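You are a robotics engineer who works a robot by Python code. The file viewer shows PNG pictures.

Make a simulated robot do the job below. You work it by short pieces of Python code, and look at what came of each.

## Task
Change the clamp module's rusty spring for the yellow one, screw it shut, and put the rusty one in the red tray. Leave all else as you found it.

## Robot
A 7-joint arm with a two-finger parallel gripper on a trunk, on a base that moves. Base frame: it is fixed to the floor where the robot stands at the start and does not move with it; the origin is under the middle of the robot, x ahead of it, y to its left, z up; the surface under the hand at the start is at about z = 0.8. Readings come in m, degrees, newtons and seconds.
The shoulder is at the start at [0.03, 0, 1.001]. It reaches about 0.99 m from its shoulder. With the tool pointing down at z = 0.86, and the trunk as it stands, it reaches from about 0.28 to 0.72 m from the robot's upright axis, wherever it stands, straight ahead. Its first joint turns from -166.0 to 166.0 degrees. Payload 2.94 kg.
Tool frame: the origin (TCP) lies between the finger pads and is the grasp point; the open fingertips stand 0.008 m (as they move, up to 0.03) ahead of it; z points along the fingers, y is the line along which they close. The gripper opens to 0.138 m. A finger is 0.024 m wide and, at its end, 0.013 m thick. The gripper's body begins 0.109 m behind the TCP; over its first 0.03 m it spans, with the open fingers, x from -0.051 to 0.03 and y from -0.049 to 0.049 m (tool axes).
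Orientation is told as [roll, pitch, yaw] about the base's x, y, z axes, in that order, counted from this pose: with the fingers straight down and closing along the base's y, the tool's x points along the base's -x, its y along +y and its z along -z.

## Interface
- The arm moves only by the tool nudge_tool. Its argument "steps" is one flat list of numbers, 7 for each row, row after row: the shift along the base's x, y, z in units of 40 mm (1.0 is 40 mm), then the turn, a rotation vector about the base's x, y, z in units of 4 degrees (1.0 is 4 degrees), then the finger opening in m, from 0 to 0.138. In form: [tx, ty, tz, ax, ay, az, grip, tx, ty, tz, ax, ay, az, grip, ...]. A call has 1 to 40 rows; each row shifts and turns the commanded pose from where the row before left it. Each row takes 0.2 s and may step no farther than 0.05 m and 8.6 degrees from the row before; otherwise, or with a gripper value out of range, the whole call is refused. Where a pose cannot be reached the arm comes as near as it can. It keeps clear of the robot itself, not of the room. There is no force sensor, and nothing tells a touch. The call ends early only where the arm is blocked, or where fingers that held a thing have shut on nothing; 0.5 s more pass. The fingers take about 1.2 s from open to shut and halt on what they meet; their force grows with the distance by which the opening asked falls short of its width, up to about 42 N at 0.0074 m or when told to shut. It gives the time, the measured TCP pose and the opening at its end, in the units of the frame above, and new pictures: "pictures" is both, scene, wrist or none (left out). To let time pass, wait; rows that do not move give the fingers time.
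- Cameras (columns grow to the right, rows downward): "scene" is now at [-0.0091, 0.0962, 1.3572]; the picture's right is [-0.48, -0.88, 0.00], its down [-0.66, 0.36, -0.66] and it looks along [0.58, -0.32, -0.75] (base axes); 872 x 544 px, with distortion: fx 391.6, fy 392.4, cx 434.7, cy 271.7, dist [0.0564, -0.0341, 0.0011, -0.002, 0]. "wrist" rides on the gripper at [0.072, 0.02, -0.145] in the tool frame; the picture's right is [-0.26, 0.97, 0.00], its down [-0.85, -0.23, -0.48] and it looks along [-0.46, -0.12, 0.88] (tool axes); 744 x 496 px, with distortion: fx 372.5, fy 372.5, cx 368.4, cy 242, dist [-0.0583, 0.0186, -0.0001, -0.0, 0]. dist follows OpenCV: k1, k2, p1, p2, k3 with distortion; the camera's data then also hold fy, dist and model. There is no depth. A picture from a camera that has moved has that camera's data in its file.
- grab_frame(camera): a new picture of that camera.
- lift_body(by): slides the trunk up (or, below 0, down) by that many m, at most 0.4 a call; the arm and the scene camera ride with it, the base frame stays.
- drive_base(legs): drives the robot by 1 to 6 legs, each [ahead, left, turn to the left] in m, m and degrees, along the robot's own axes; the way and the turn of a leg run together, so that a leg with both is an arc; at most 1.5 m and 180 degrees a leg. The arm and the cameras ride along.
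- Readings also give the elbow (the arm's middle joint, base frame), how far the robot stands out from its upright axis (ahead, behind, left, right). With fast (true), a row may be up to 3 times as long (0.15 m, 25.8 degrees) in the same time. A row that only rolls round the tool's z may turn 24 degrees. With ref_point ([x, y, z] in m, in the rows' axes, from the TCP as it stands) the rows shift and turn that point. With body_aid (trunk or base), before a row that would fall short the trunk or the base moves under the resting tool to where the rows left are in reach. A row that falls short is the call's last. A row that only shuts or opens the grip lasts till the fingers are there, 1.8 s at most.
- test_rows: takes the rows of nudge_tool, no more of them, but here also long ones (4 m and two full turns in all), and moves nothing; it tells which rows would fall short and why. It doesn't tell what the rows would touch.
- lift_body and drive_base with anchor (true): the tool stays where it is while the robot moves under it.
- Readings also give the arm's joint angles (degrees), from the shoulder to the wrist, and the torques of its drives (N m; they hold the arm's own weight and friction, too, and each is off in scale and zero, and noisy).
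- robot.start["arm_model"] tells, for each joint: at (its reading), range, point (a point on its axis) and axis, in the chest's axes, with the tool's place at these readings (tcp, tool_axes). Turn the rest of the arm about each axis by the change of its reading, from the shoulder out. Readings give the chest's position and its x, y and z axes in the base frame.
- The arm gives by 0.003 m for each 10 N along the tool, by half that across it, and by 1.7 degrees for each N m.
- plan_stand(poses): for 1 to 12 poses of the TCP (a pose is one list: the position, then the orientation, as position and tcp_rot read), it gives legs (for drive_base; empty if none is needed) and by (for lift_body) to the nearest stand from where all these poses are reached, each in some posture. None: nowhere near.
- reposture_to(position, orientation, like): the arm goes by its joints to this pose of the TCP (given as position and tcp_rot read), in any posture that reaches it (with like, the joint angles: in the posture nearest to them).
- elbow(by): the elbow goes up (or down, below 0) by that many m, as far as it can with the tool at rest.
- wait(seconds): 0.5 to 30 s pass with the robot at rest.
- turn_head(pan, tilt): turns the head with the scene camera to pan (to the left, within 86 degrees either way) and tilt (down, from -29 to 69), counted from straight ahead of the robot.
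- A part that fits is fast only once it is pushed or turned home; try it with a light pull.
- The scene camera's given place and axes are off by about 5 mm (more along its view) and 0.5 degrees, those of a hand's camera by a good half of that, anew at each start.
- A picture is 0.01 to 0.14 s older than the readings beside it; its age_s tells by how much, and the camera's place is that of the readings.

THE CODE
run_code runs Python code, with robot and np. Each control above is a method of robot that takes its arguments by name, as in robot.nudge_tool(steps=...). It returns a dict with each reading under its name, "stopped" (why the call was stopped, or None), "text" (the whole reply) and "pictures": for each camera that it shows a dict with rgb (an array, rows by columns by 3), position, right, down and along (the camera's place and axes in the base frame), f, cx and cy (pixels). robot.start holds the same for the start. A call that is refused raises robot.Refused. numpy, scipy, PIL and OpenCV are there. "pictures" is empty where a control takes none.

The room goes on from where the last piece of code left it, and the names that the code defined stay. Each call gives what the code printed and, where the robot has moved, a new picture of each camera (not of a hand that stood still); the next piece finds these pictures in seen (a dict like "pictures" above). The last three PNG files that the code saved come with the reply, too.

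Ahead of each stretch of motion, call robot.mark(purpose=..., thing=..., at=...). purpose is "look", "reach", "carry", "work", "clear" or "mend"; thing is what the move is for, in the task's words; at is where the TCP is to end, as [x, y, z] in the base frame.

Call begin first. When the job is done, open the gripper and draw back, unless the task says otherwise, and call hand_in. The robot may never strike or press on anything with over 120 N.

Request:
begin()

```text
The code runs in /workdir/runs/start0.
time: 0.0
position: [0.4607, 0.0128, 1.0564]
tcp_rot: [0.0, 0.0, -0.1]
grip_width: 0.138
joint angles: [-6.0, 7.3, -4.7, 92.4, 0.6, 80.3, 1.3]
joint torques: [-0.24, -11.2, -0.87, -8.37, 0.05, -0.05, -0.02]
elbow: [0.1107, 0.0074, 1.3522]
trunk travel left (down, up): [-0.221, 0.233]
robot x, y, heading: [-0.0026, 0.0012, -0.2]
stands out: [0.511, 0.283, 0.283, 0.283]
chest position: [-0.0003, -0.0003, 1.0015]
chest axes: [[1.0, 0.0, 0.0], [0.0, 1.0, 0.0], [0.0, 0.0, 1.0]]
head pan, tilt: [-28.7, 48.3]
at 0 s; pictures: scene, wrist
```

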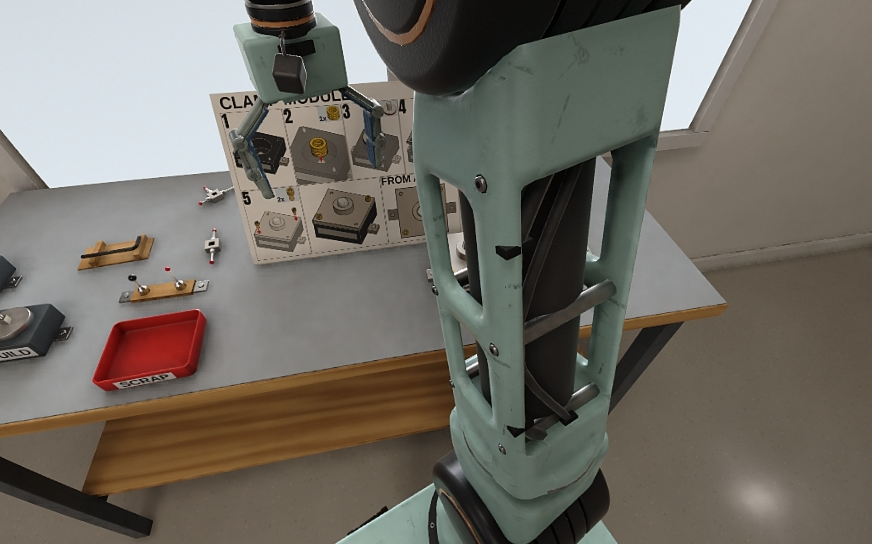

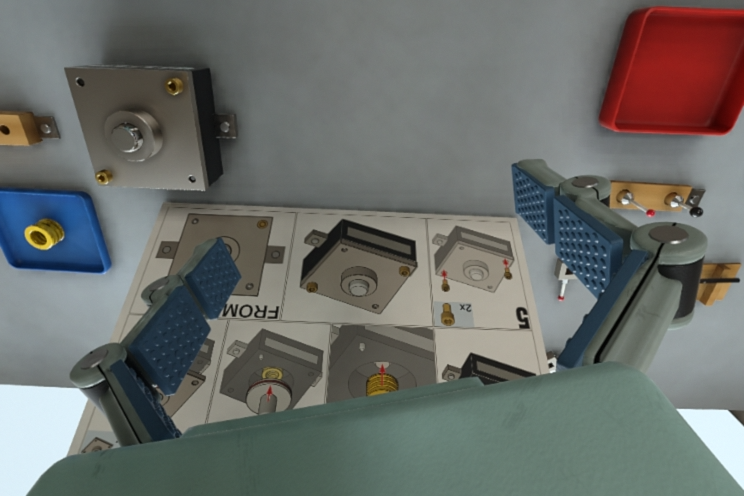

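```python
from PIL import Image
import cv2
s=robot.start
print(s.keys())
print(s['text'])
for k,v in s['pictures'].items():
    print(k,{a:b for a,b in v.items() if a!='rgb'})
print(s['arm_model'])
def crop(img,box,scale,name,rot=0):
    im=Image.fromarray(img).crop(box)
    im=im.resize((int(im.width*scale),int(im.height*scale)),Image.LANCZOS)
    if rot: im=im.rotate(rot,expand=True)
    im.save(name)
crop(s['pictures']['scene']['rgb'],(190,70,480,290),4,'a.png')
crop(s['pictures']['wrist']['rgb'],(0,0,744,496),2,'b.png',180)
crop(s['pictures']['scene']['rgb'],(0,160,260,400),4,'c.png')
```

```text
dict_keys(['stopped', 'text', 'time', 'position', 'tcp_rot', 'grip_width', 'joint angles', 'joint torques', 'elbow', 'trunk travel left (down, up)', 'robot x, y, heading', 'stands out', 'chest position', 'chest axes', 'head pan, tilt', 'pictures', 'arm_model'])
time: 0.0
position: [0.4607, 0.0128, 1.0564]
tcp_rot: [0.0, 0.0, -0.1]
grip_width: 0.138
joint angles: [-6.0, 7.3, -4.7, 92.4, 0.6, 80.3, 1.3]
joint torques: [-0.24, -11.2, -0.87, -8.37, 0.05, -0.05, -0.02]
elbow: [0.1107, 0.0074, 1.3522]
trunk travel left (down, up): [-0.221, 0.233]
robot x, y, heading: [-0.0026, 0.0012, -0.2]
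stands out: [0.511, 0.283, 0.283, 0.283]
chest position: [-0.0003, -0.0003, 1.0015]
chest axes: [[1.0, 0.0, 0.0], [0.0, 1.0, 0.0], [0.0, 0.0, 1.0]]
head pan, tilt: [-28.7, 48.3]
scene {'position': array([-0.0091,  0.0962,  1.3572]), 'right': array([-0.4801, -0.8772,  0.    ]), 'down': array([-0.6554,  0.3587, -0.6647]), 'along': array([ 0.5831, -0.3191, -0.7471]), 'f': 391.6, 'cx': 434.7, 'cy': 271.7, 'fy': 392.4, 'dist': array([ 0.0564, -0.0341,  0.0011, -0.002 ,  0.    ]), 'model': 'radial', 'age_s': 0.043}
wrist {'position': array([0.3873, 0.0332, 1.2   ]), 'right': array([ 0.2625,  0.9649, -0.0024]), 'down': array([ 0.8487, -0.2297,  0.4765]), 'along': array([ 0.4591, -0.127 , -0.8792]), 'f': 372.5, 'cx': 368.4, 'cy': 242.0, 'fy': 372.5, 'dist': array([-0.0583,  0.0186, -0.0001, -0.    ,  0.    ]), 'model': 'radial', 'age_s': 0.049}
{'at': [-6.03, 7.27, -4.67, 92.43, 0.6, 80.31, 1.29], 'range': [[-164.0, 164.0], [-84.0, 118.0], [-147.0, 147.0], [2.0, 147.0], [-164.0, 164.0], [-115.0, 115.0], [-172.0, 172.0]], 'point': [[0.03, 0.0, -0.14], [0.03, 0.0, 0.0], [0.0436, 0.0014, 0.1071], [0.1093, 0.0056, 0.3528], [0.2254, 0.0086, 0.3677], [0.4599, 0.0139, 0.3276], [0.4599, 0.0139, 0.2576]], 'axis': [[0.0, 0.0, -1.0], [-0.1051, 0.9945, 0.0], [0.1259, 0.0133, 0.9919], [-0.0244, 0.9996, -0.0103], [0.9855, 0.0224, -0.1682], [-0.0227, 0.9997, 0.0], [0.0001, 0.0, -1.0]], 'slides': [False, False, False, False, False, False, False], 'tcp': [0.4599, 0.0139, 0.0556], 'tool_axes': [[-1.0, -0.0001, -0.0001], [-0.0001, 1.0, 0.0], [0.0001, 0.0, -1.0]]}
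at 0 s; pictures: a.png, b.png, c.png
```

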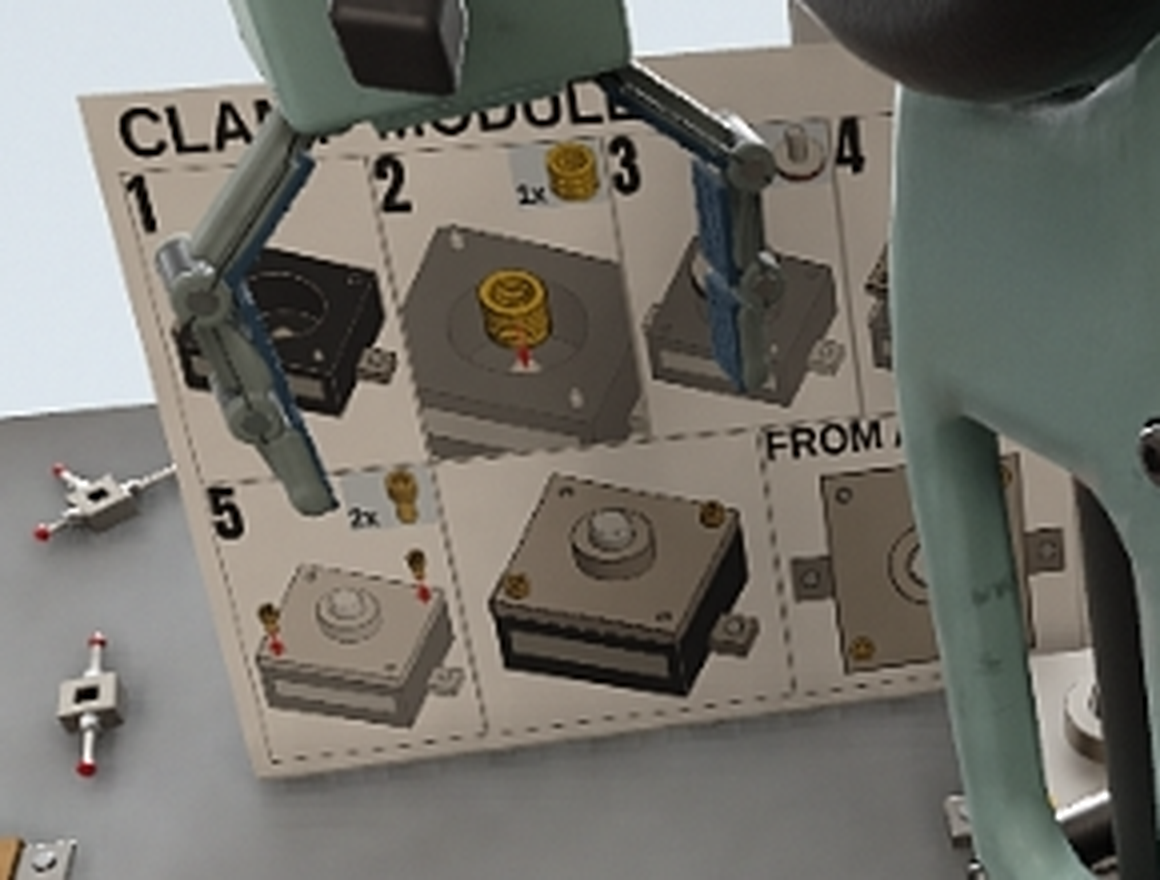

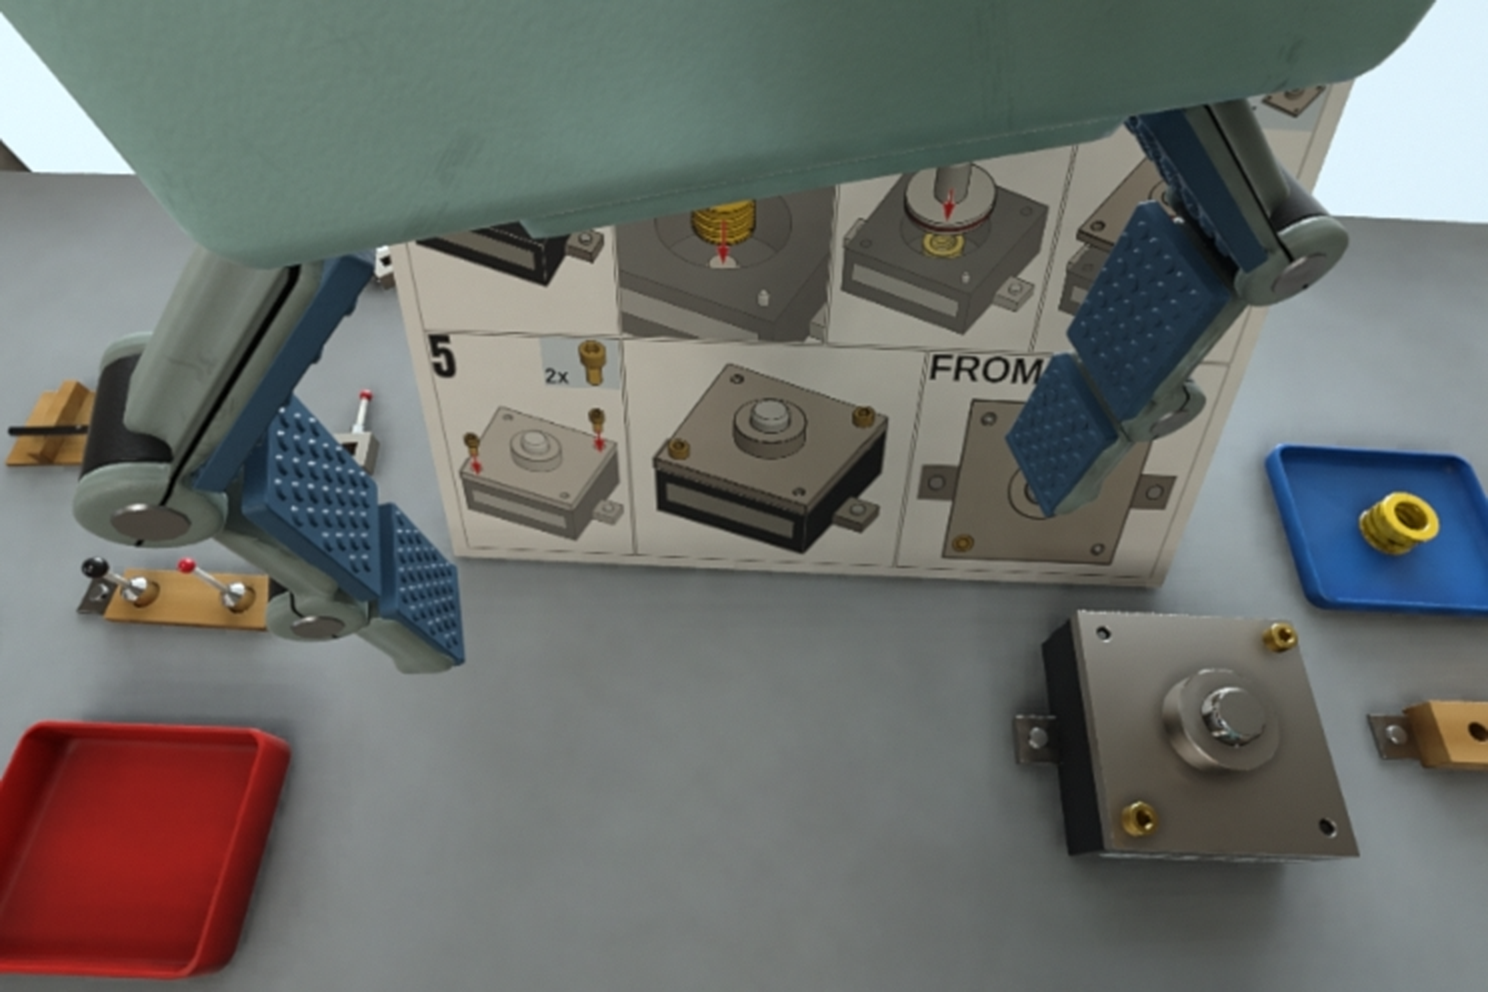

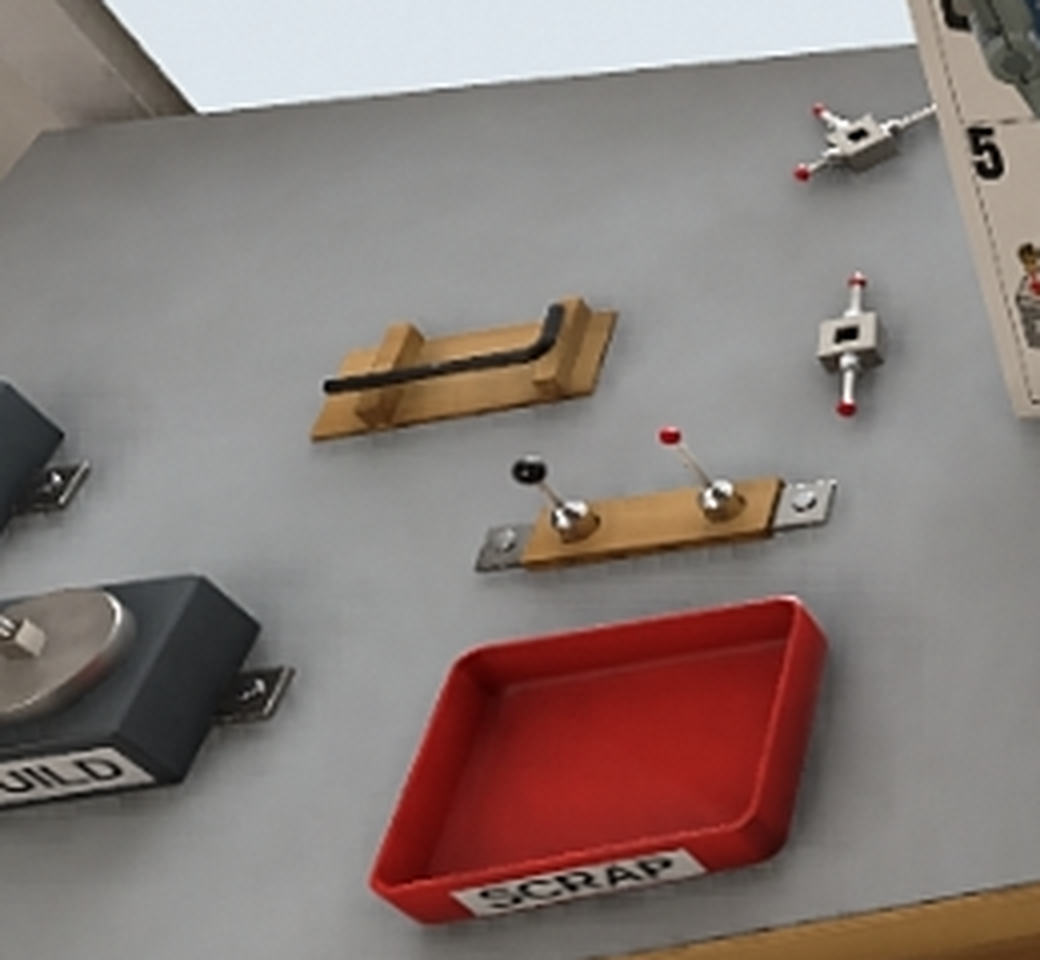

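```python
def KD(c):
    return np.array([[c['f'],0,c['cx']],[0,c.get('fy',c['f']),c['cy']],[0,0,1.]]), np.array(c['dist'],float)
def Rc(c):
    R=np.array([c['right'],c['down'],c['along']],float).T
    u,_,vt=np.linalg.svd(R); return u@vt
def ray(c,u,v):
    K,D=KD(c)
    p=cv2.undistortPointsIter(np.array([[[u,v]]],float),K,D,None,None,(3,50,1e-10))[0,0]
    d=Rc(c)@np.array([p[0],p[1],1]); return np.array(c['position'],float),d/np.linalg.norm(d)
def onz(c,u,v,z):
    o,d=ray(c,u,v); return o+d*(z-o[2])/d[2]
def proj(c,P):
    K,D=KD(c); P=np.atleast_2d(np.array(P,float))
    Q=(P-np.array(c['position']))@Rc(c)
    return cv2.projectPoints(Q,np.zeros(3),np.zeros(3),K,D)[0][:,0,:]
def tri(*obs):
    A=np.zeros((3,3));b=np.zeros(3);rs=[]
    for c,u,v in obs:
        o,d=ray(c,u,v);M=np.eye(3)-np.outer(d,d);A+=M;b+=M@o;rs.append((o,M))
    p=np.linalg.solve(A,b)
    return p,[float(np.linalg.norm(M@(p-o))) for o,M in rs]
np.set_printoptions(precision=4,suppress=True)
S0=s['pictures']['scene'];W0=s['pictures']['wrist']
print('red ball',tri((S0,167.5,269),(W0,650.5,213)))
print('black ball',tri((S0,132,277.5),(W0,696.5,212)))
print('card corner',tri((S0,254,264),(W0,515,217)))
print('mod tab',tri((S0,430,274.5),(W0,225,127)))
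for n,(u,v,z) in dict(c1=(65,67,.85),c2=(191,69,.85),c3=(206,190,.85),c4=(95,185,.85),s1=(174,86,.86),s2=(103,177,.86),rod=(125,137,.87),spr=(38,237,.83),hole=(5,129,.82),tab=(225,127,.805)).items():
    print(n,onz(W0,u,v,z))
for n,(u,v,z) in dict(k1=(82,256,.82),k2=(137,247,.82),k3=(139,237,.82),t1=(93,381,.83),t2=(188,365,.83),t3=(198,310,.83),t4=(115,324,.83),e1=(0,424,.8),e2=(726,305,.8)).items():
    print(n,onz(S0,u,v,z))
```

```text
red ball (array([0.6138, 0.2777, 0.8492]), [0.0011003256391335472, 0.0011003256391336807])
black ball (array([0.6318, 0.3342, 0.8403]), [0.0009409685593083394, 0.0009409685593083684])
card corner (array([0.6087, 0.152 , 0.8006]), [0.00012186861352657804, 0.00012186861352662808])
mod tab (array([ 0.4225, -0.1317,  0.8025]), [0.00196399410020611, 0.0019639941002060754])
c1 [ 0.3312 -0.2293  0.85  ]
c2 [ 0.3644 -0.1215  0.85  ]
c3 [ 0.4701 -0.1594  0.85  ]
c4 [ 0.4341 -0.268   0.85  ]
s1 [ 0.3732 -0.1378  0.86  ]
s2 [ 0.4278 -0.2466  0.86  ]
rod [ 0.3995 -0.1968  0.87  ]
spr [ 0.4735 -0.3904  0.83  ]
hole [ 0.3589 -0.3503  0.82  ]
tab [ 0.4224 -0.1328  0.805 ]
k1 [0.7584 0.4204 0.82  ]
k2 [0.7366 0.3315 0.82  ]
k3 [0.7654 0.3269 0.82  ]
t1 [0.4534 0.3929 0.83  ]
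t2 [0.4158 0.2744 0.83  ]
t3 [0.5146 0.2491 0.83  ]
t4 [0.5478 0.3648 0.83  ]
e1 [0.4682 0.5252 0.8   ]
e2 [ 0.1142 -0.5508  0.8   ]
at 0 s; pictures: none, as the robot has not moved
```

```python
crop(W0['rgb'],(0,40,260,290),5,'a.png',180)
crop(S0['rgb'],(60,215,180,290),9,'b.png')
crop(S0['rgb'],(400,130,760,350),3,'c.png')
print(robot.plan_stand(poses=[[0.75,0.37,0.83,0,0,0],[0.40,-0.2,0.86,0,0,0]]))
```

```text
{'stopped': None, 'text': 'legs: [[0.15, 0.3, 0.0]]\nby: 0.1', 'legs': [[0.15, 0.3, 0.0]], 'by': 0.1, 'pictures': {}}
at 0 s; pictures: scene, wrist, a.png, b.png, c.png
```

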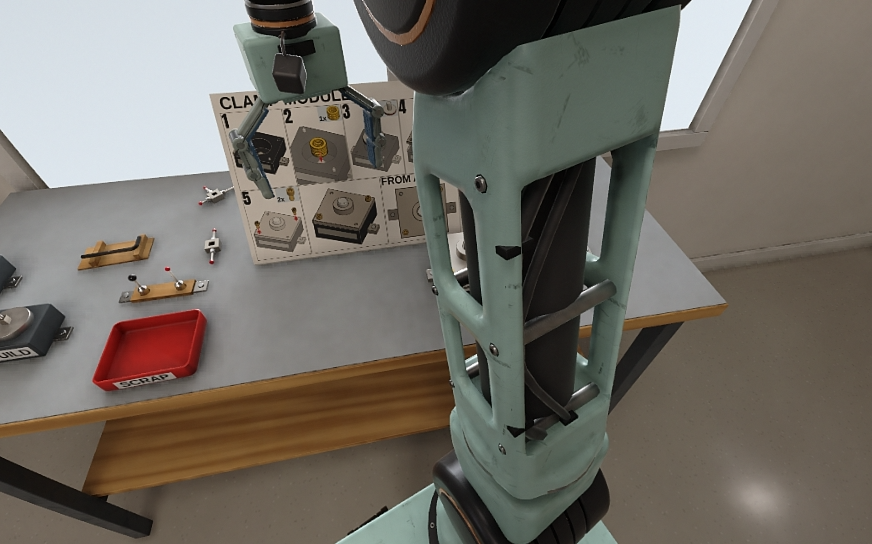

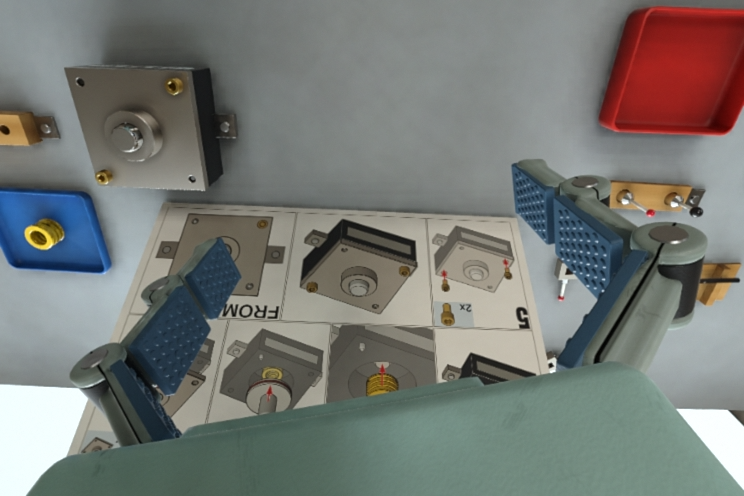

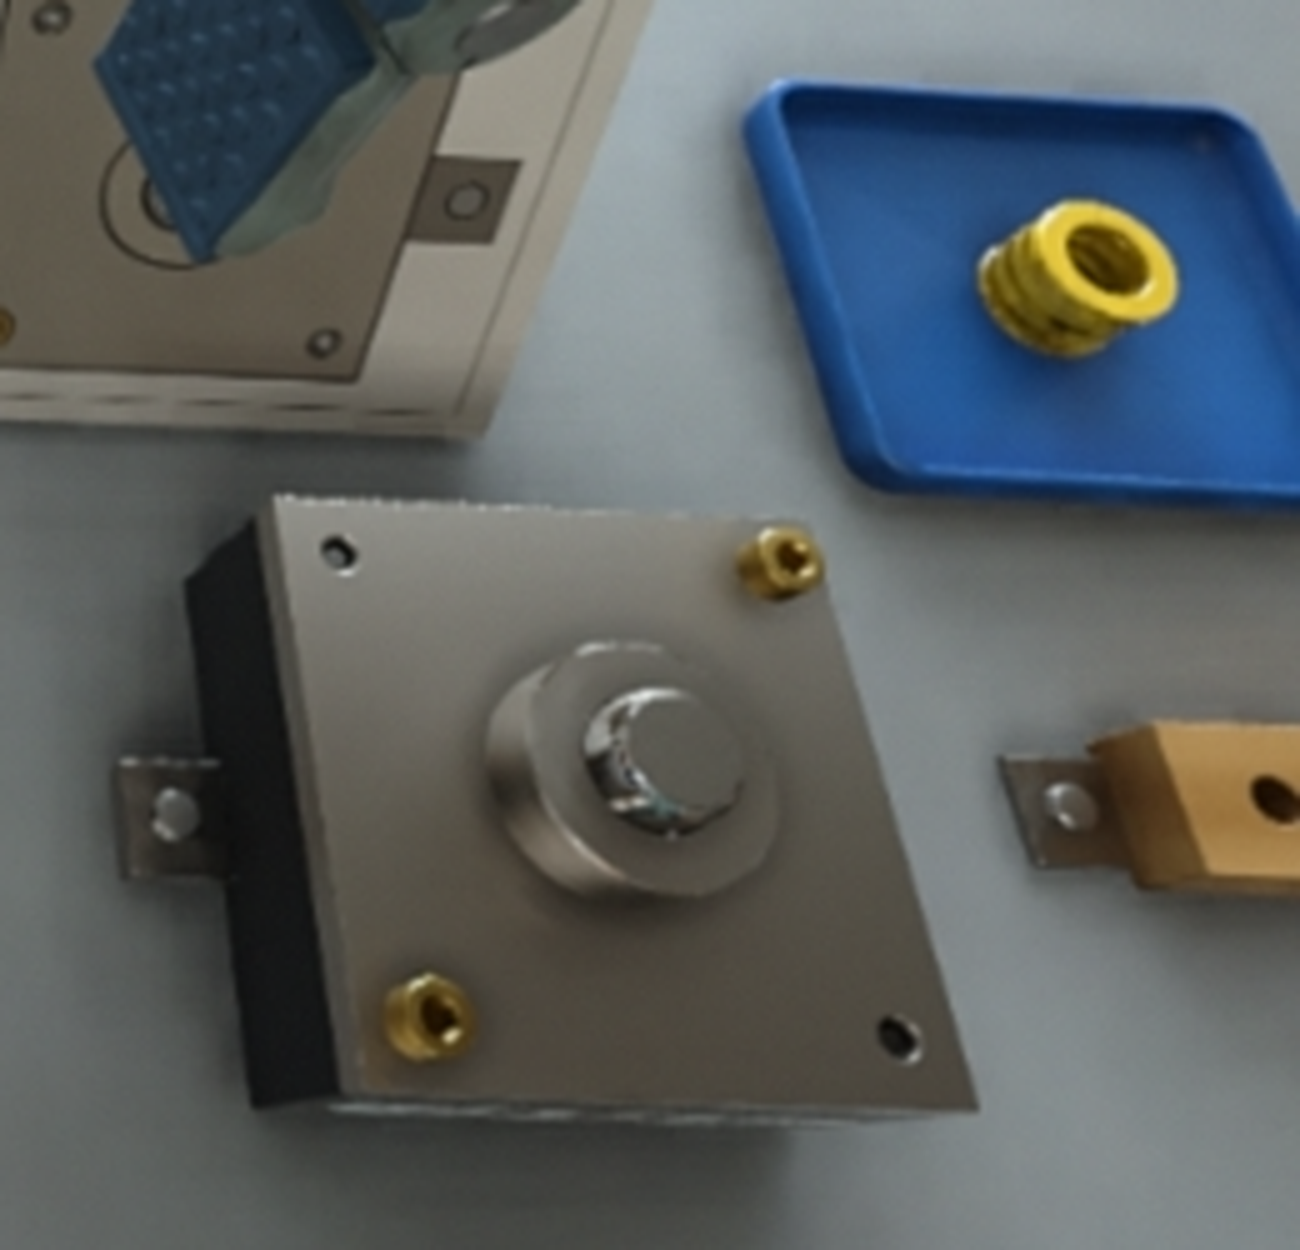

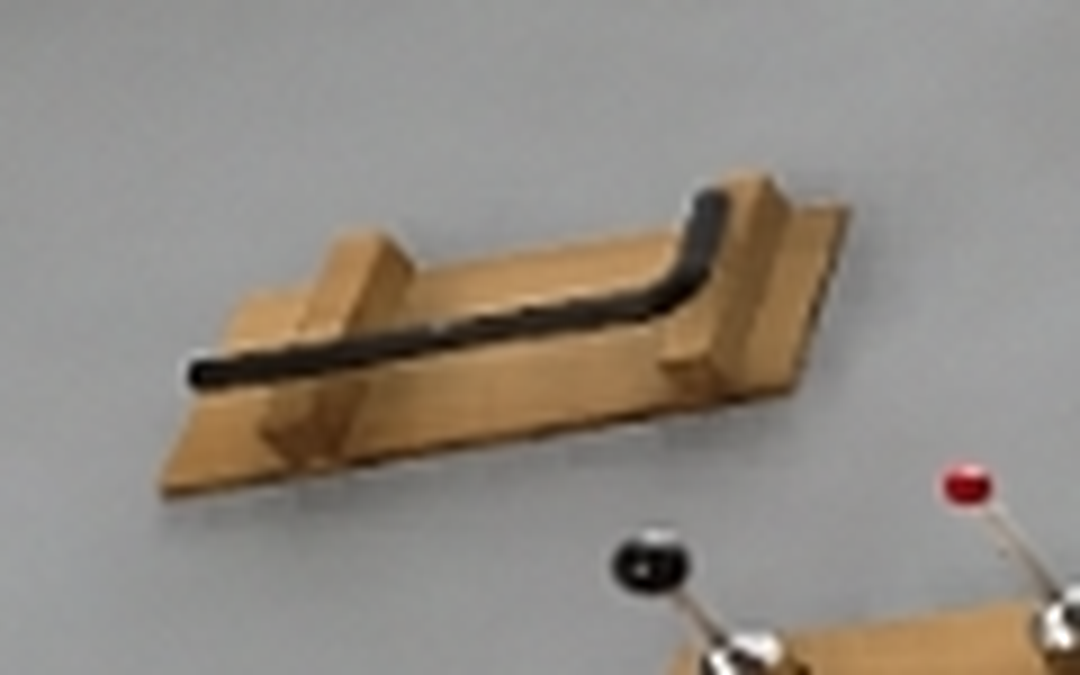

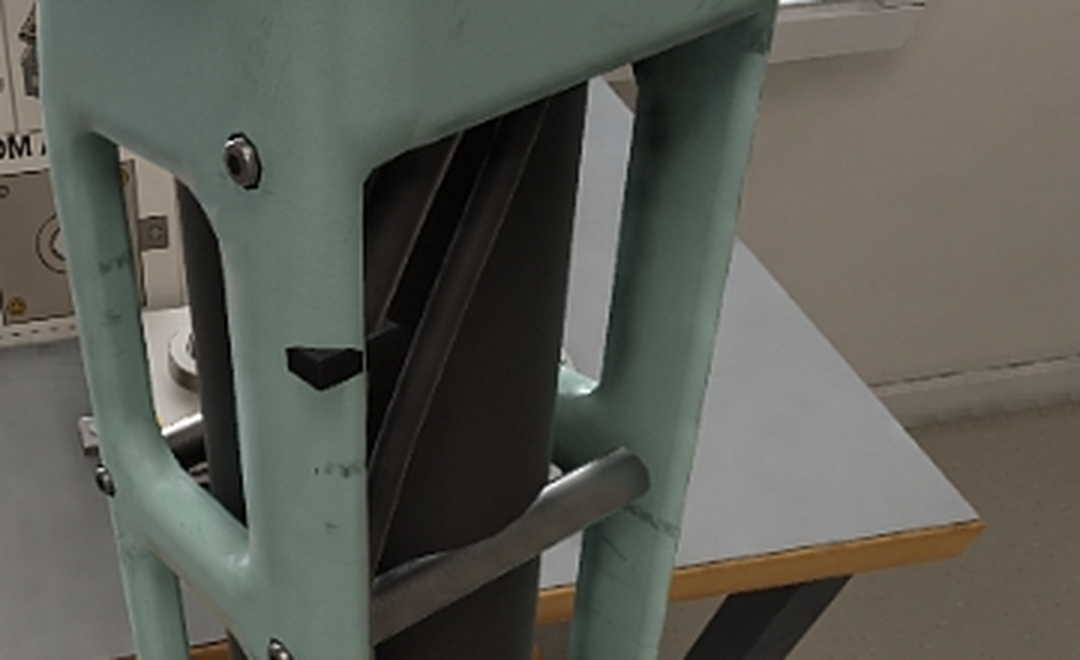

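```python
def w0(x,y): return (W0,743.5-x/2,495.5-y/2)
def s0(x,y): return (S0,190+x/4-0.5,70+y/4-0.5)
for n,a,b in [('5',(225,513),(441,356)),('arrow',(524,365),(723,262)),('scr',(712,514),(863,415)),('scr2',(516,585),(678,447)),('F',(775,443),(936,367)),('icon',(402,482),(592,350))]:
    p,r=tri(s0(*a),w0(*b)); print(n,p,np.round(r,4),p[:2]@[0.95,-0.313],p[:2]@[0.313,0.95])
p=onz(W0,166,202,0.8);print(p,p[:2]@[0.95,-0.313],p[:2]@[0.313,0.95])
```

```text
5 [0.6647 0.1191 0.9076] [0.0005 0.0005] 0.5941967221486992 0.3211765130451138
arrow [ 0.6442 -0.0241  0.9527] [0.0002 0.0002] 0.6195664933330557 0.17879669256521563
scr [ 0.5894 -0.0833  0.8841] [0.0001 0.0001] 0.5859455997403408 0.10537197451922756
scr2 [0.6079 0.0122 0.8645] [0.0002 0.0002] 0.5736551598647324 0.2018980497381775
F [ 0.5904 -0.119   0.9113] [0.0011 0.0011] 0.5981581676765053 0.0717350266587803
icon [0.6444 0.0438 0.9115] [0.0006 0.0006] 0.598503153519802 0.24333013005747822
[ 0.4826 -0.24    0.8   ] 0.5335658934492054 -0.07695656329253127
at 0 s; pictures: none, as the robot has not moved
```

```python
from scipy.spatial.transform import Rotation as Rot, Slerp
CMD=dict(p=np.array([0.460,0.0135,1.0565]),yaw=0.0,g=0.138)
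LOG=[]
def rows_to(p0,y0,g0,p1,y1,g1,v=0.035,w=8.0,ease=True,nmin=1):
    d=np.array(p1,float)-p0; L=np.linalg.norm(d); a=y1-y0
    n=max(nmin,int(np.ceil(max(L/v,abs(a)/w)-1e-9)),1)
    wt=np.ones(n)
    if ease and n>=2:
        wt=np.ones(n+1); wt[0]=wt[-1]=0.5
    wt/=wt.sum(); cs=np.cumsum(wt)
    return [[*(d*k/0.04),0,0,a*k/4,float(np.clip(g0+(g1-g0)*c,0,0.138))] for k,c in zip(wt,cs)]
def show(r):
    print('t',r['time'],'pos',r['position'],'rot',r['tcp_rot'],'g',r['grip_width'],'stop',r['stopped'])
    print('  cmd',CMD['p'],CMD['yaw'],'j',r['joint angles'],'tq',r['joint torques'],'chest',r['chest position'])
def go(*wps,pics='wrist',quiet=False):
    rows=[];p,y,g=CMD['p'].copy(),CMD['yaw'],CMD['g']
    for wp in wps:
        p1=np.array(wp.get('p',p),float)+np.array(wp.get('d',[0,0,0]),float)
        if 'z' in wp: p1[2]=wp['z']
        y1=wp.get('yaw',y);g1=wp.get('g',g)
        rows+=rows_to(p,y,g1 if wp.get('gnow') else g,p1,y1,g1,wp.get('v',0.035),wp.get('w',8.0),wp.get('ease',True),wp.get('n',1))
        p,y,g=p1,y1,g1
    r=None
    for i in range(0,len(rows),40):
        ch=rows[i:i+40]; kw={}
        if pics and i+40>=len(rows): kw['pictures']=pics
        r=robot.nudge_tool(steps=[float(x) for row in ch for x in row],**kw)
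        A=np.array(ch); CMD['p']=CMD['p']+A[:,:3].sum(0)*0.04; CMD['yaw']+=A[:,5].sum()*4; CMD['g']=A[-1,6]
        if r['stopped']: print('STOPPED',r['text']); break
    LOG.append(dict(r=r,p=CMD['p'].copy(),yaw=CMD['yaw'],g=CMD['g']))
    if not quiet: print('#',len(LOG)-1,end=' '); show(r)
    return r
LOG.append(dict(r=s,p=CMD['p'].copy(),yaw=0.0,g=0.138))
def W(i): return LOG[i]['r']['pictures']['wrist']
robot.mark(purpose='reach',thing='near screw of the clamp module',at=[0.373,-0.138,0.885])
r=go(dict(p=[0.39,-0.14,0.99],yaw=-50,g=0.04))
print(r['text']); print({a:b for a,b in W(1).items() if a!='rgb'})
```

```text
# 1 t 2.0 pos [0.3887, -0.138, 0.9898] rot [0.1, 0.3, -49.9] g 0.0397 stop None
  cmd [ 0.39 -0.14  0.99] -50.0 j [5.1, 2.4, -16.6, 109.4, 1.0, 68.5, 27.7] tq [-0.61, -9.59, -0.67, -8.03, -0.04, -0.09, 0.03] chest [-0.0003, -0.0004, 1.0015]
time: 2.0
position: [0.3887, -0.138, 0.9898]
tcp_rot: [0.1, 0.3, -49.9]
grip_width: 0.0397
joint angles: [5.1, 2.4, -16.6, 109.4, 1.0, 68.5, 27.7]
joint torques: [-0.61, -9.59, -0.67, -8.03, -0.04, -0.09, 0.03]
elbow: [0.0782, -0.0134, 1.361]
joints allow a turn about the tool's z of: [140.0, -200.0]
trunk travel left (down, up): [-0.221, 0.233]
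robot x, y, heading: [-0.0026, 0.0012, -0.2]
stands out: [0.446, 0.283, 0.283, 0.283]
chest position: [-0.0003, -0.0004, 1.0015]
chest axes: [[1.0, 0.0, 0.0], [0.0, 1.0, 0.0001], [0.0, -0.0001, 1.0]]
head pan, tilt: [-28.7, 48.3]
{'position': array([ 0.3592, -0.0714,  1.1341]), 'right': array([0.9066, 0.422 , 0.0013]), 'down': array([ 0.3719, -0.8005,  0.47  ]), 'along': array([ 0.1993, -0.4257, -0.8827]), 'f': 372.5, 'cx': 368.4, 'cy': 242.0, 'fy': 372.5, 'dist': array([-0.0583,  0.0186, -0.0001, -0.    ,  0.    ]), 'model': 'radial', 'age_s': 0.025}
at 2 s; pictures: scene, wrist
```

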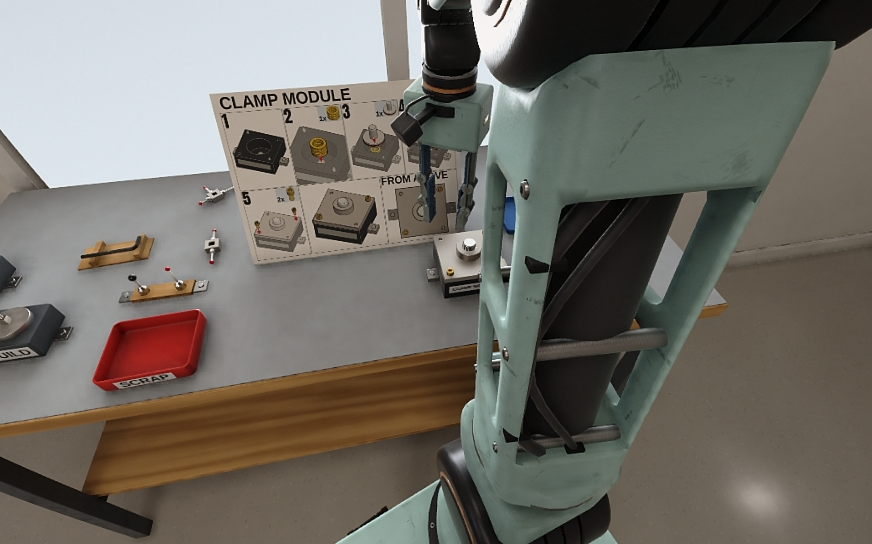

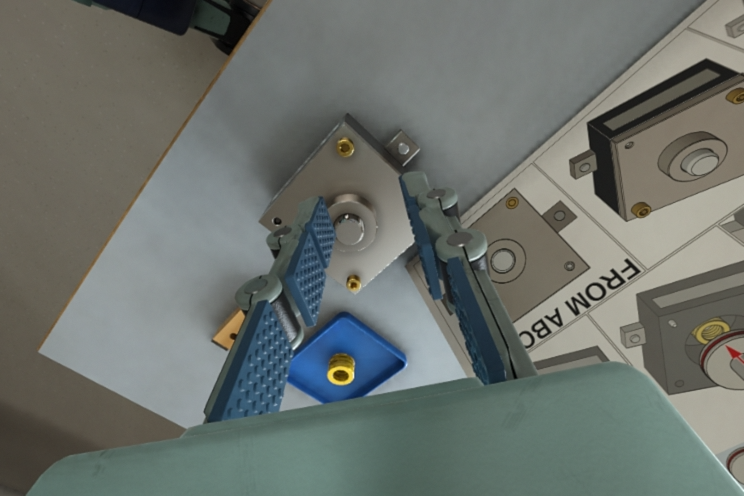

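```python
AM=s['arm_model']
def fk(r):
    q=np.array(r['joint angles'])-AM['at']
    R=np.eye(3);t=np.zeros(3)
    for i in range(7):
        a=np.array(AM['axis'][i]);a/=np.linalg.norm(a);p=np.array(AM['point'][i])
        Ri=Rot.from_rotvec(a*np.radians(q[i])).as_matrix()
        t=t+R@(p-Ri@p);R=R@Ri
    C=np.array(r['chest axes']).T
    return C@(R@np.array(AM['tcp'])+t)+r['chest position'], C@R@np.array(AM['tool_axes']).T
R0=np.diag([-1.,1,-1])
def Rt(r): return Rot.from_euler('xyz',r['tcp_rot'],degrees=True).as_matrix()@R0
def chk(i):
    r=LOG[i]['r'];p,R=fk(r);c=W(i)
    print(i,'fk',p,Rot.from_matrix(R@R0.T).as_euler('xyz',degrees=True),'read',r['position'],r['tcp_rot'])
    print('   cam in fk',R.T@(c['position']-p),Rot.from_matrix(R.T@Rc(c)).as_euler('xyz',degrees=True),' in read',Rt(r).T@(c['position']-r['position']),Rot.from_matrix(Rt(r).T@Rc(c)).as_euler('xyz',degrees=True))
chk(0);chk(1)
g=robot.grab_frame(camera='wrist');print(g['text'],{a:b for a,b in g['pictures']['wrist'].items() if a!='rgb'})
from PIL import ImageDraw
def zoom(c,cx,cy,half=40,scale=10,pts=None,grid=10):
    img=c['rgb'] if isinstance(c,dict) else c
    hx,hy=(half,half) if np.isscalar(half) else half
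    x0,y0=int(round(cx-hx)),int(round(cy-hy))
    im=Image.fromarray(img).crop((x0,y0,x0+2*hx,y0+2*hy)).resize((2*hx*scale,2*hy*scale),Image.BICUBIC)
    d=ImageDraw.Draw(im)
    f=lambda u,v:((u-x0+.5)*scale,(v-y0+.5)*scale)
    for u in range((x0//grid+1)*grid,x0+2*hx,grid):
        X=f(u,0)[0]; d.line([(X,0),(X,8)],fill=(0,255,0)); d.text((X+2,8),str(u),fill=(0,255,0))
    for v in range((y0//grid+1)*grid,y0+2*hy,grid):
        Y=f(0,v)[1]; d.line([(0,Y),(8,Y)],fill=(0,255,0)); d.text((10,Y-5),str(v),fill=(0,255,0))
    if pts is not None:
        for u,v in pts:
            X,Y=f(u,v); d.ellipse([X-1.2,Y-1.2,X+1.2,Y+1.2],fill=(255,0,255))
    return im
def tile(ims,name,cols=None):
    cols=cols or len(ims); w=max(i.width for i in ims);h=max(i.height for i in ims)
    o=Image.new('RGB',(w*cols,h*((len(ims)+cols-1)//cols)))
    for k,i in enumerate(ims): o.paste(i,((k%cols)*w,(k//cols)*h))
    o.save(name)
zoom(W(1),340,205,100,6).save('a.png')
crop(seen['scene']['rgb'],(200,70,520,310),4,'b.png')
```

```text
0 fk [0.4598 0.0132 1.0571] [-0.006  -0.0163 -0.0637] read [0.4607, 0.0128, 1.0564] [0.0, 0.0, -0.1]
   cam in fk [ 0.0725  0.0199 -0.143 ] [-28.4345  -0.134  105.154 ]  in read [ 0.0734  0.0203 -0.1436] [-28.4518  -0.1355 105.1178]
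1 fk [ 0.3895 -0.1388  0.9901] [  0.1221   0.3006 -49.7558] read [0.3887, -0.138, 0.9898] [0.1, 0.3, -49.9]
   cam in fk [ 0.0718  0.0207 -0.1436] [-28.357    0.0338 105.2851]  in read [ 0.0707  0.0206 -0.1439] [-28.3506   0.0541 105.1409]
taken {'position': array([ 0.3592, -0.0714,  1.1341]), 'right': array([0.9066, 0.422 , 0.0013]), 'down': array([ 0.3719, -0.8005,  0.47  ]), 'along': array([ 0.1993, -0.4257, -0.8827]), 'f': 372.5, 'cx': 368.4, 'cy': 242.0, 'fy': 372.5, 'dist': array([-0.0583,  0.0186, -0.0001, -0.    ,  0.    ]), 'model': 'radial', 'age_s': 0.025}
at 2 s; pictures: a.png, b.png
```

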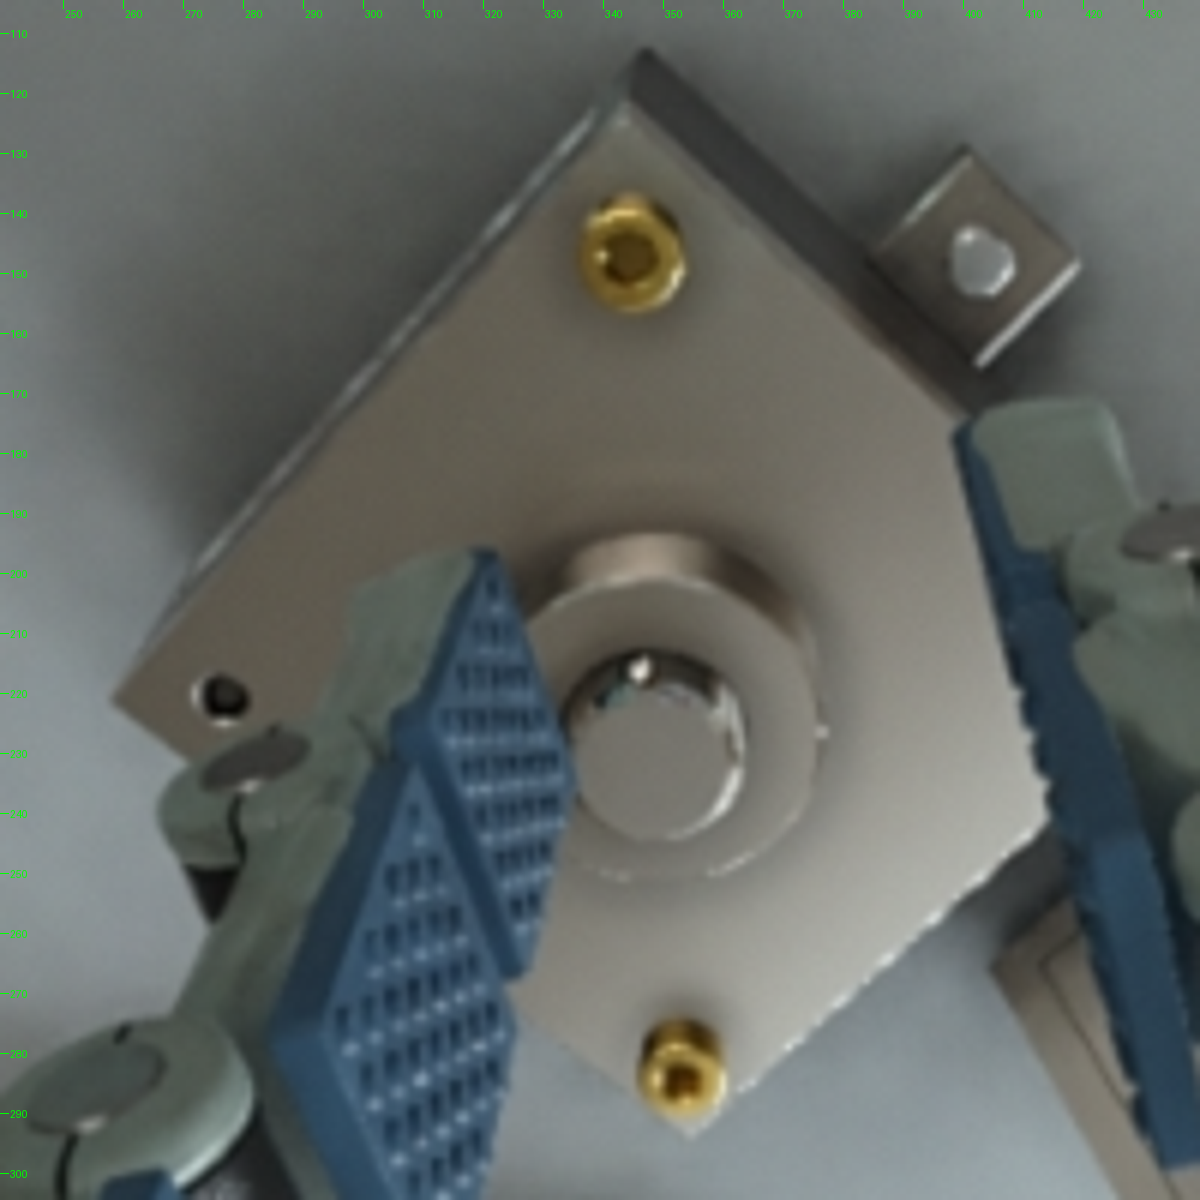

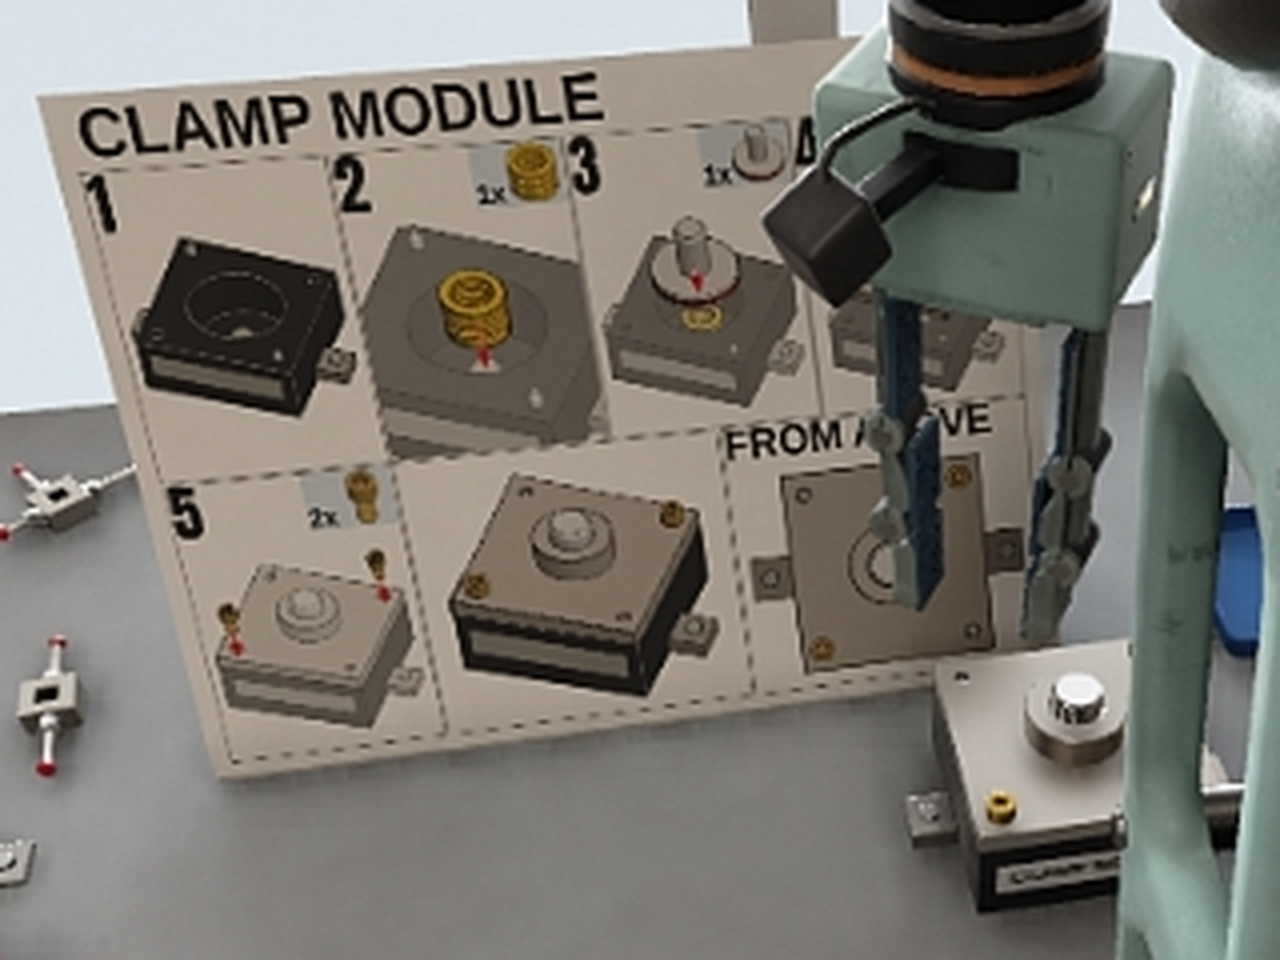

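```python
zoom(W(0),148,127,(95,72),7).save('a.png')
def w0b(x,y): return (W0,259.5-x/5,289.5-y/5)
for n,a,b in [('s1',(443,1017),(344.7,147.6)),('s2',(793,556),(353.2,284.3)),('rod',(683,752),(348.6,231.5)),('h1',(899,1038),(276.2,220.8)),('c1',(978,1108),(257.8,220.8)),('tab',(176,814),(403.2,148.6)),('spr',(1110,260),(340,373))]:
    p,r_=tri(w0b(*a),(W(1),*b)); print(n,p,np.round(r_,4))
# fingertips in tool frame
c=dict(W(1)); 
Rm=Rot.from_euler('xyz',[-28.4,-0.05,105.2],degrees=True).as_matrix()
ct=dict(c,position=np.array([0.072,0.0203,-0.1435]),right=Rm[:,0],down=Rm[:,1],along=Rm[:,2])
def ony(c,u,v,y):
    o,d=ray(c,u,v); return o+d*(y-o[1])/d[1]
def onx(c,u,v,x):
    o,d=ray(c,u,v); return o+d*(x-o[0])/d[0]
print(ony(ct,321.5,196,-0.02),ony(ct,335.5,235,-0.02),onx(ct,398,177,0.011),onx(ct,321.5,196,0.011))
```

```text
s1 [ 0.3723 -0.139   0.8625] [0.0004 0.0004]
s2 [ 0.4277 -0.2487  0.8599] [0.001 0.001]
rod [ 0.3997 -0.1928  0.8793] [0.0006 0.0006]
h1 [ 0.3452 -0.2214  0.853 ] [0.0007 0.0007]
c1 [ 0.3315 -0.2272  0.8543] [0.0008 0.0008]
tab [ 0.4213 -0.1314  0.8095] [0.0002 0.0002]
spr [ 0.4739 -0.3949  0.8244] [0.0022 0.0022]
[ 0.0129 -0.02    0.0294] [-0.0099 -0.02    0.03  ] [0.011  0.0188 0.0338] [ 0.011  -0.0213  0.035 ]
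at 2 s; pictures: a.png
```

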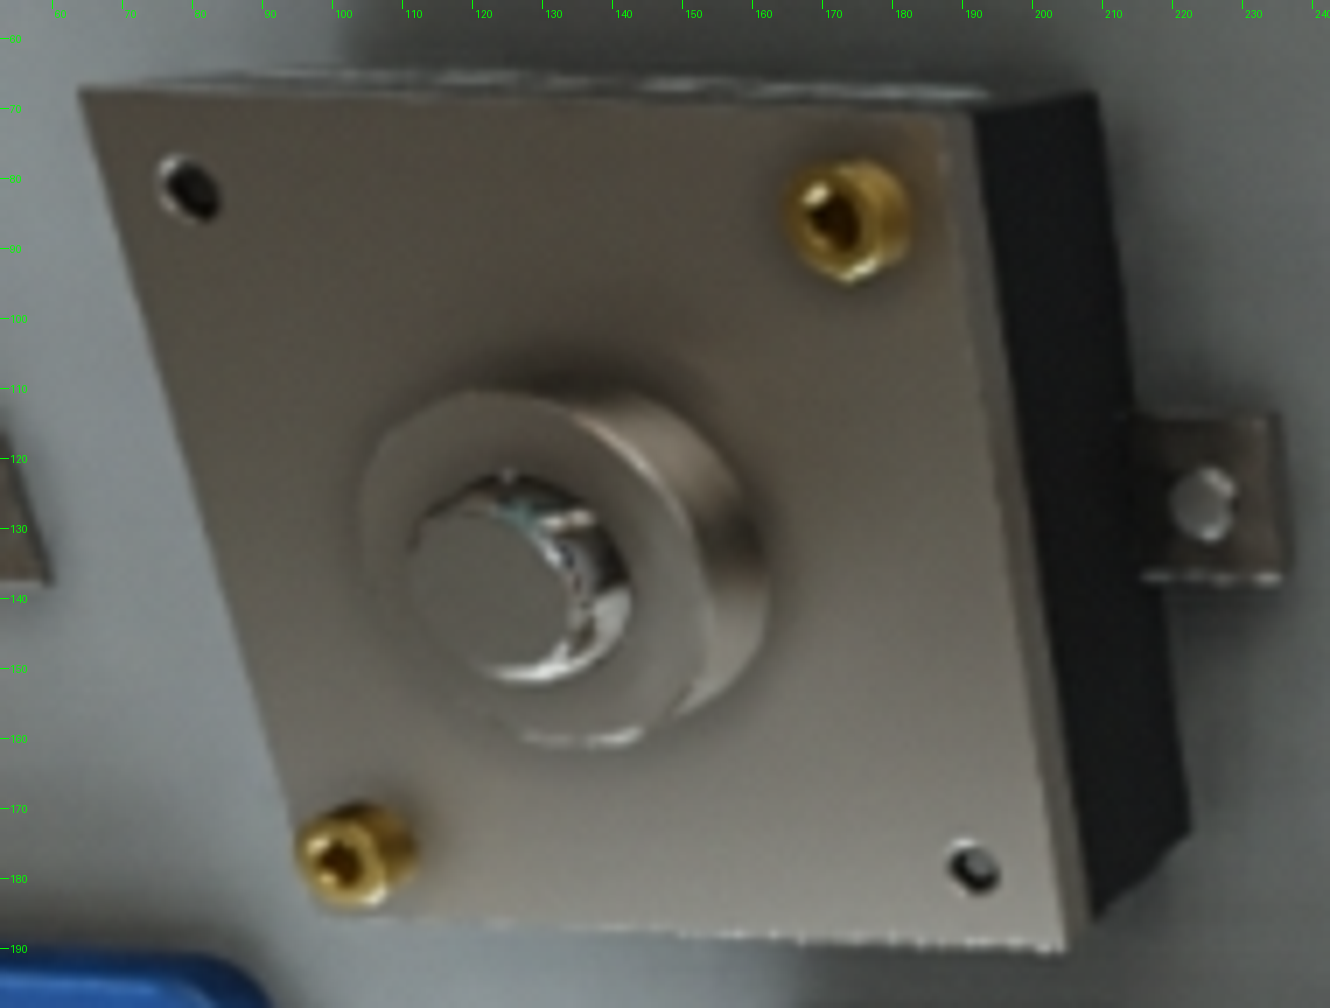

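```python
r=go(dict(p=[0.376,-0.139,0.95],yaw=-115,g=0.034))
r=go(dict(p=[0.372,-0.139,0.915],yaw=-180,g=0.028))
chk(2);chk(3);print(r['text'])
Image.fromarray(W(2)['rgb']).save('a.png')
```

```text
# 2 t 4.5 pos [0.3758, -0.1386, 0.9508] rot [-0.2, 0.2, -115.2] g 0.0337 stop None
  cmd [ 0.376 -0.139  0.95 ] -114.99999999999999 j [4.2, 2.5, -18.3, 116.1, 1.2, 61.7, 92.2] tq [-0.32, -9.53, -0.95, -7.61, -0.01, -0.16, -0.05] chest [-0.0002, -0.0003, 1.0015]
# 3 t 6.8 pos [0.3717, -0.1382, 0.9156] rot [0.1, -0.1, 179.8] g 0.0278 stop None
  cmd [ 0.372 -0.139  0.915] -180.0 j [2.2, 4.6, -20.7, 120.1, 1.8, 55.7, 156.3] tq [-0.48, -8.62, -1.21, -7.38, -0.01, -0.13, 0.02] chest [-0.0003, -0.0003, 1.0015]
2 fk [ 0.3754 -0.1386  0.9509] [  -0.1951    0.2597 -115.2564] read [0.3758, -0.1386, 0.9508] [-0.2, 0.2, -115.2]
   cam in fk [ 0.0716  0.0207 -0.1442] [-28.43    -0.0596 105.2294]  in read [ 0.0712  0.0204 -0.1443] [-28.3709  -0.0705 105.2855]
3 fk [ 0.3714 -0.1391  0.9163] [  0.0891  -0.1452 179.8433] read [0.3717, -0.1382, 0.9156] [0.1, -0.1, 179.8]
   cam in fk [ 0.0734  0.0198 -0.1436] [-28.4097  -0.0098 105.2247]  in read [ 0.0732  0.0207 -0.1442] [-28.456   -0.0084 105.1813]
time: 6.8
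position: [0.3717, -0.1382, 0.9156]
tcp_rot: [0.1, -0.1, 179.8]
grip_width: 0.0278
joint angles: [2.2, 4.6, -20.7, 120.1, 1.8, 55.7, 156.3]
joint torques: [-0.48, -8.62, -1.21, -7.38, -0.01, -0.13, 0.02]
elbow: [0.0914, -0.0146, 1.3563]
joints allow a turn about the tool's z of: [10.0, -330.0]
trunk travel left (down, up): [-0.221, 0.233]
robot x, y, heading: [-0.0026, 0.0012, -0.2]
stands out: [0.469, 0.283, 0.283, 0.283]
chest position: [-0.0003, -0.0003, 1.0015]
chest axes: [[1.0, 0.0, 0.0], [0.0, 1.0, 0.0], [0.0, 0.0, 1.0]]
head pan, tilt: [-28.7, 48.3]
at 7 s; pictures: scene, wrist, a.png
```

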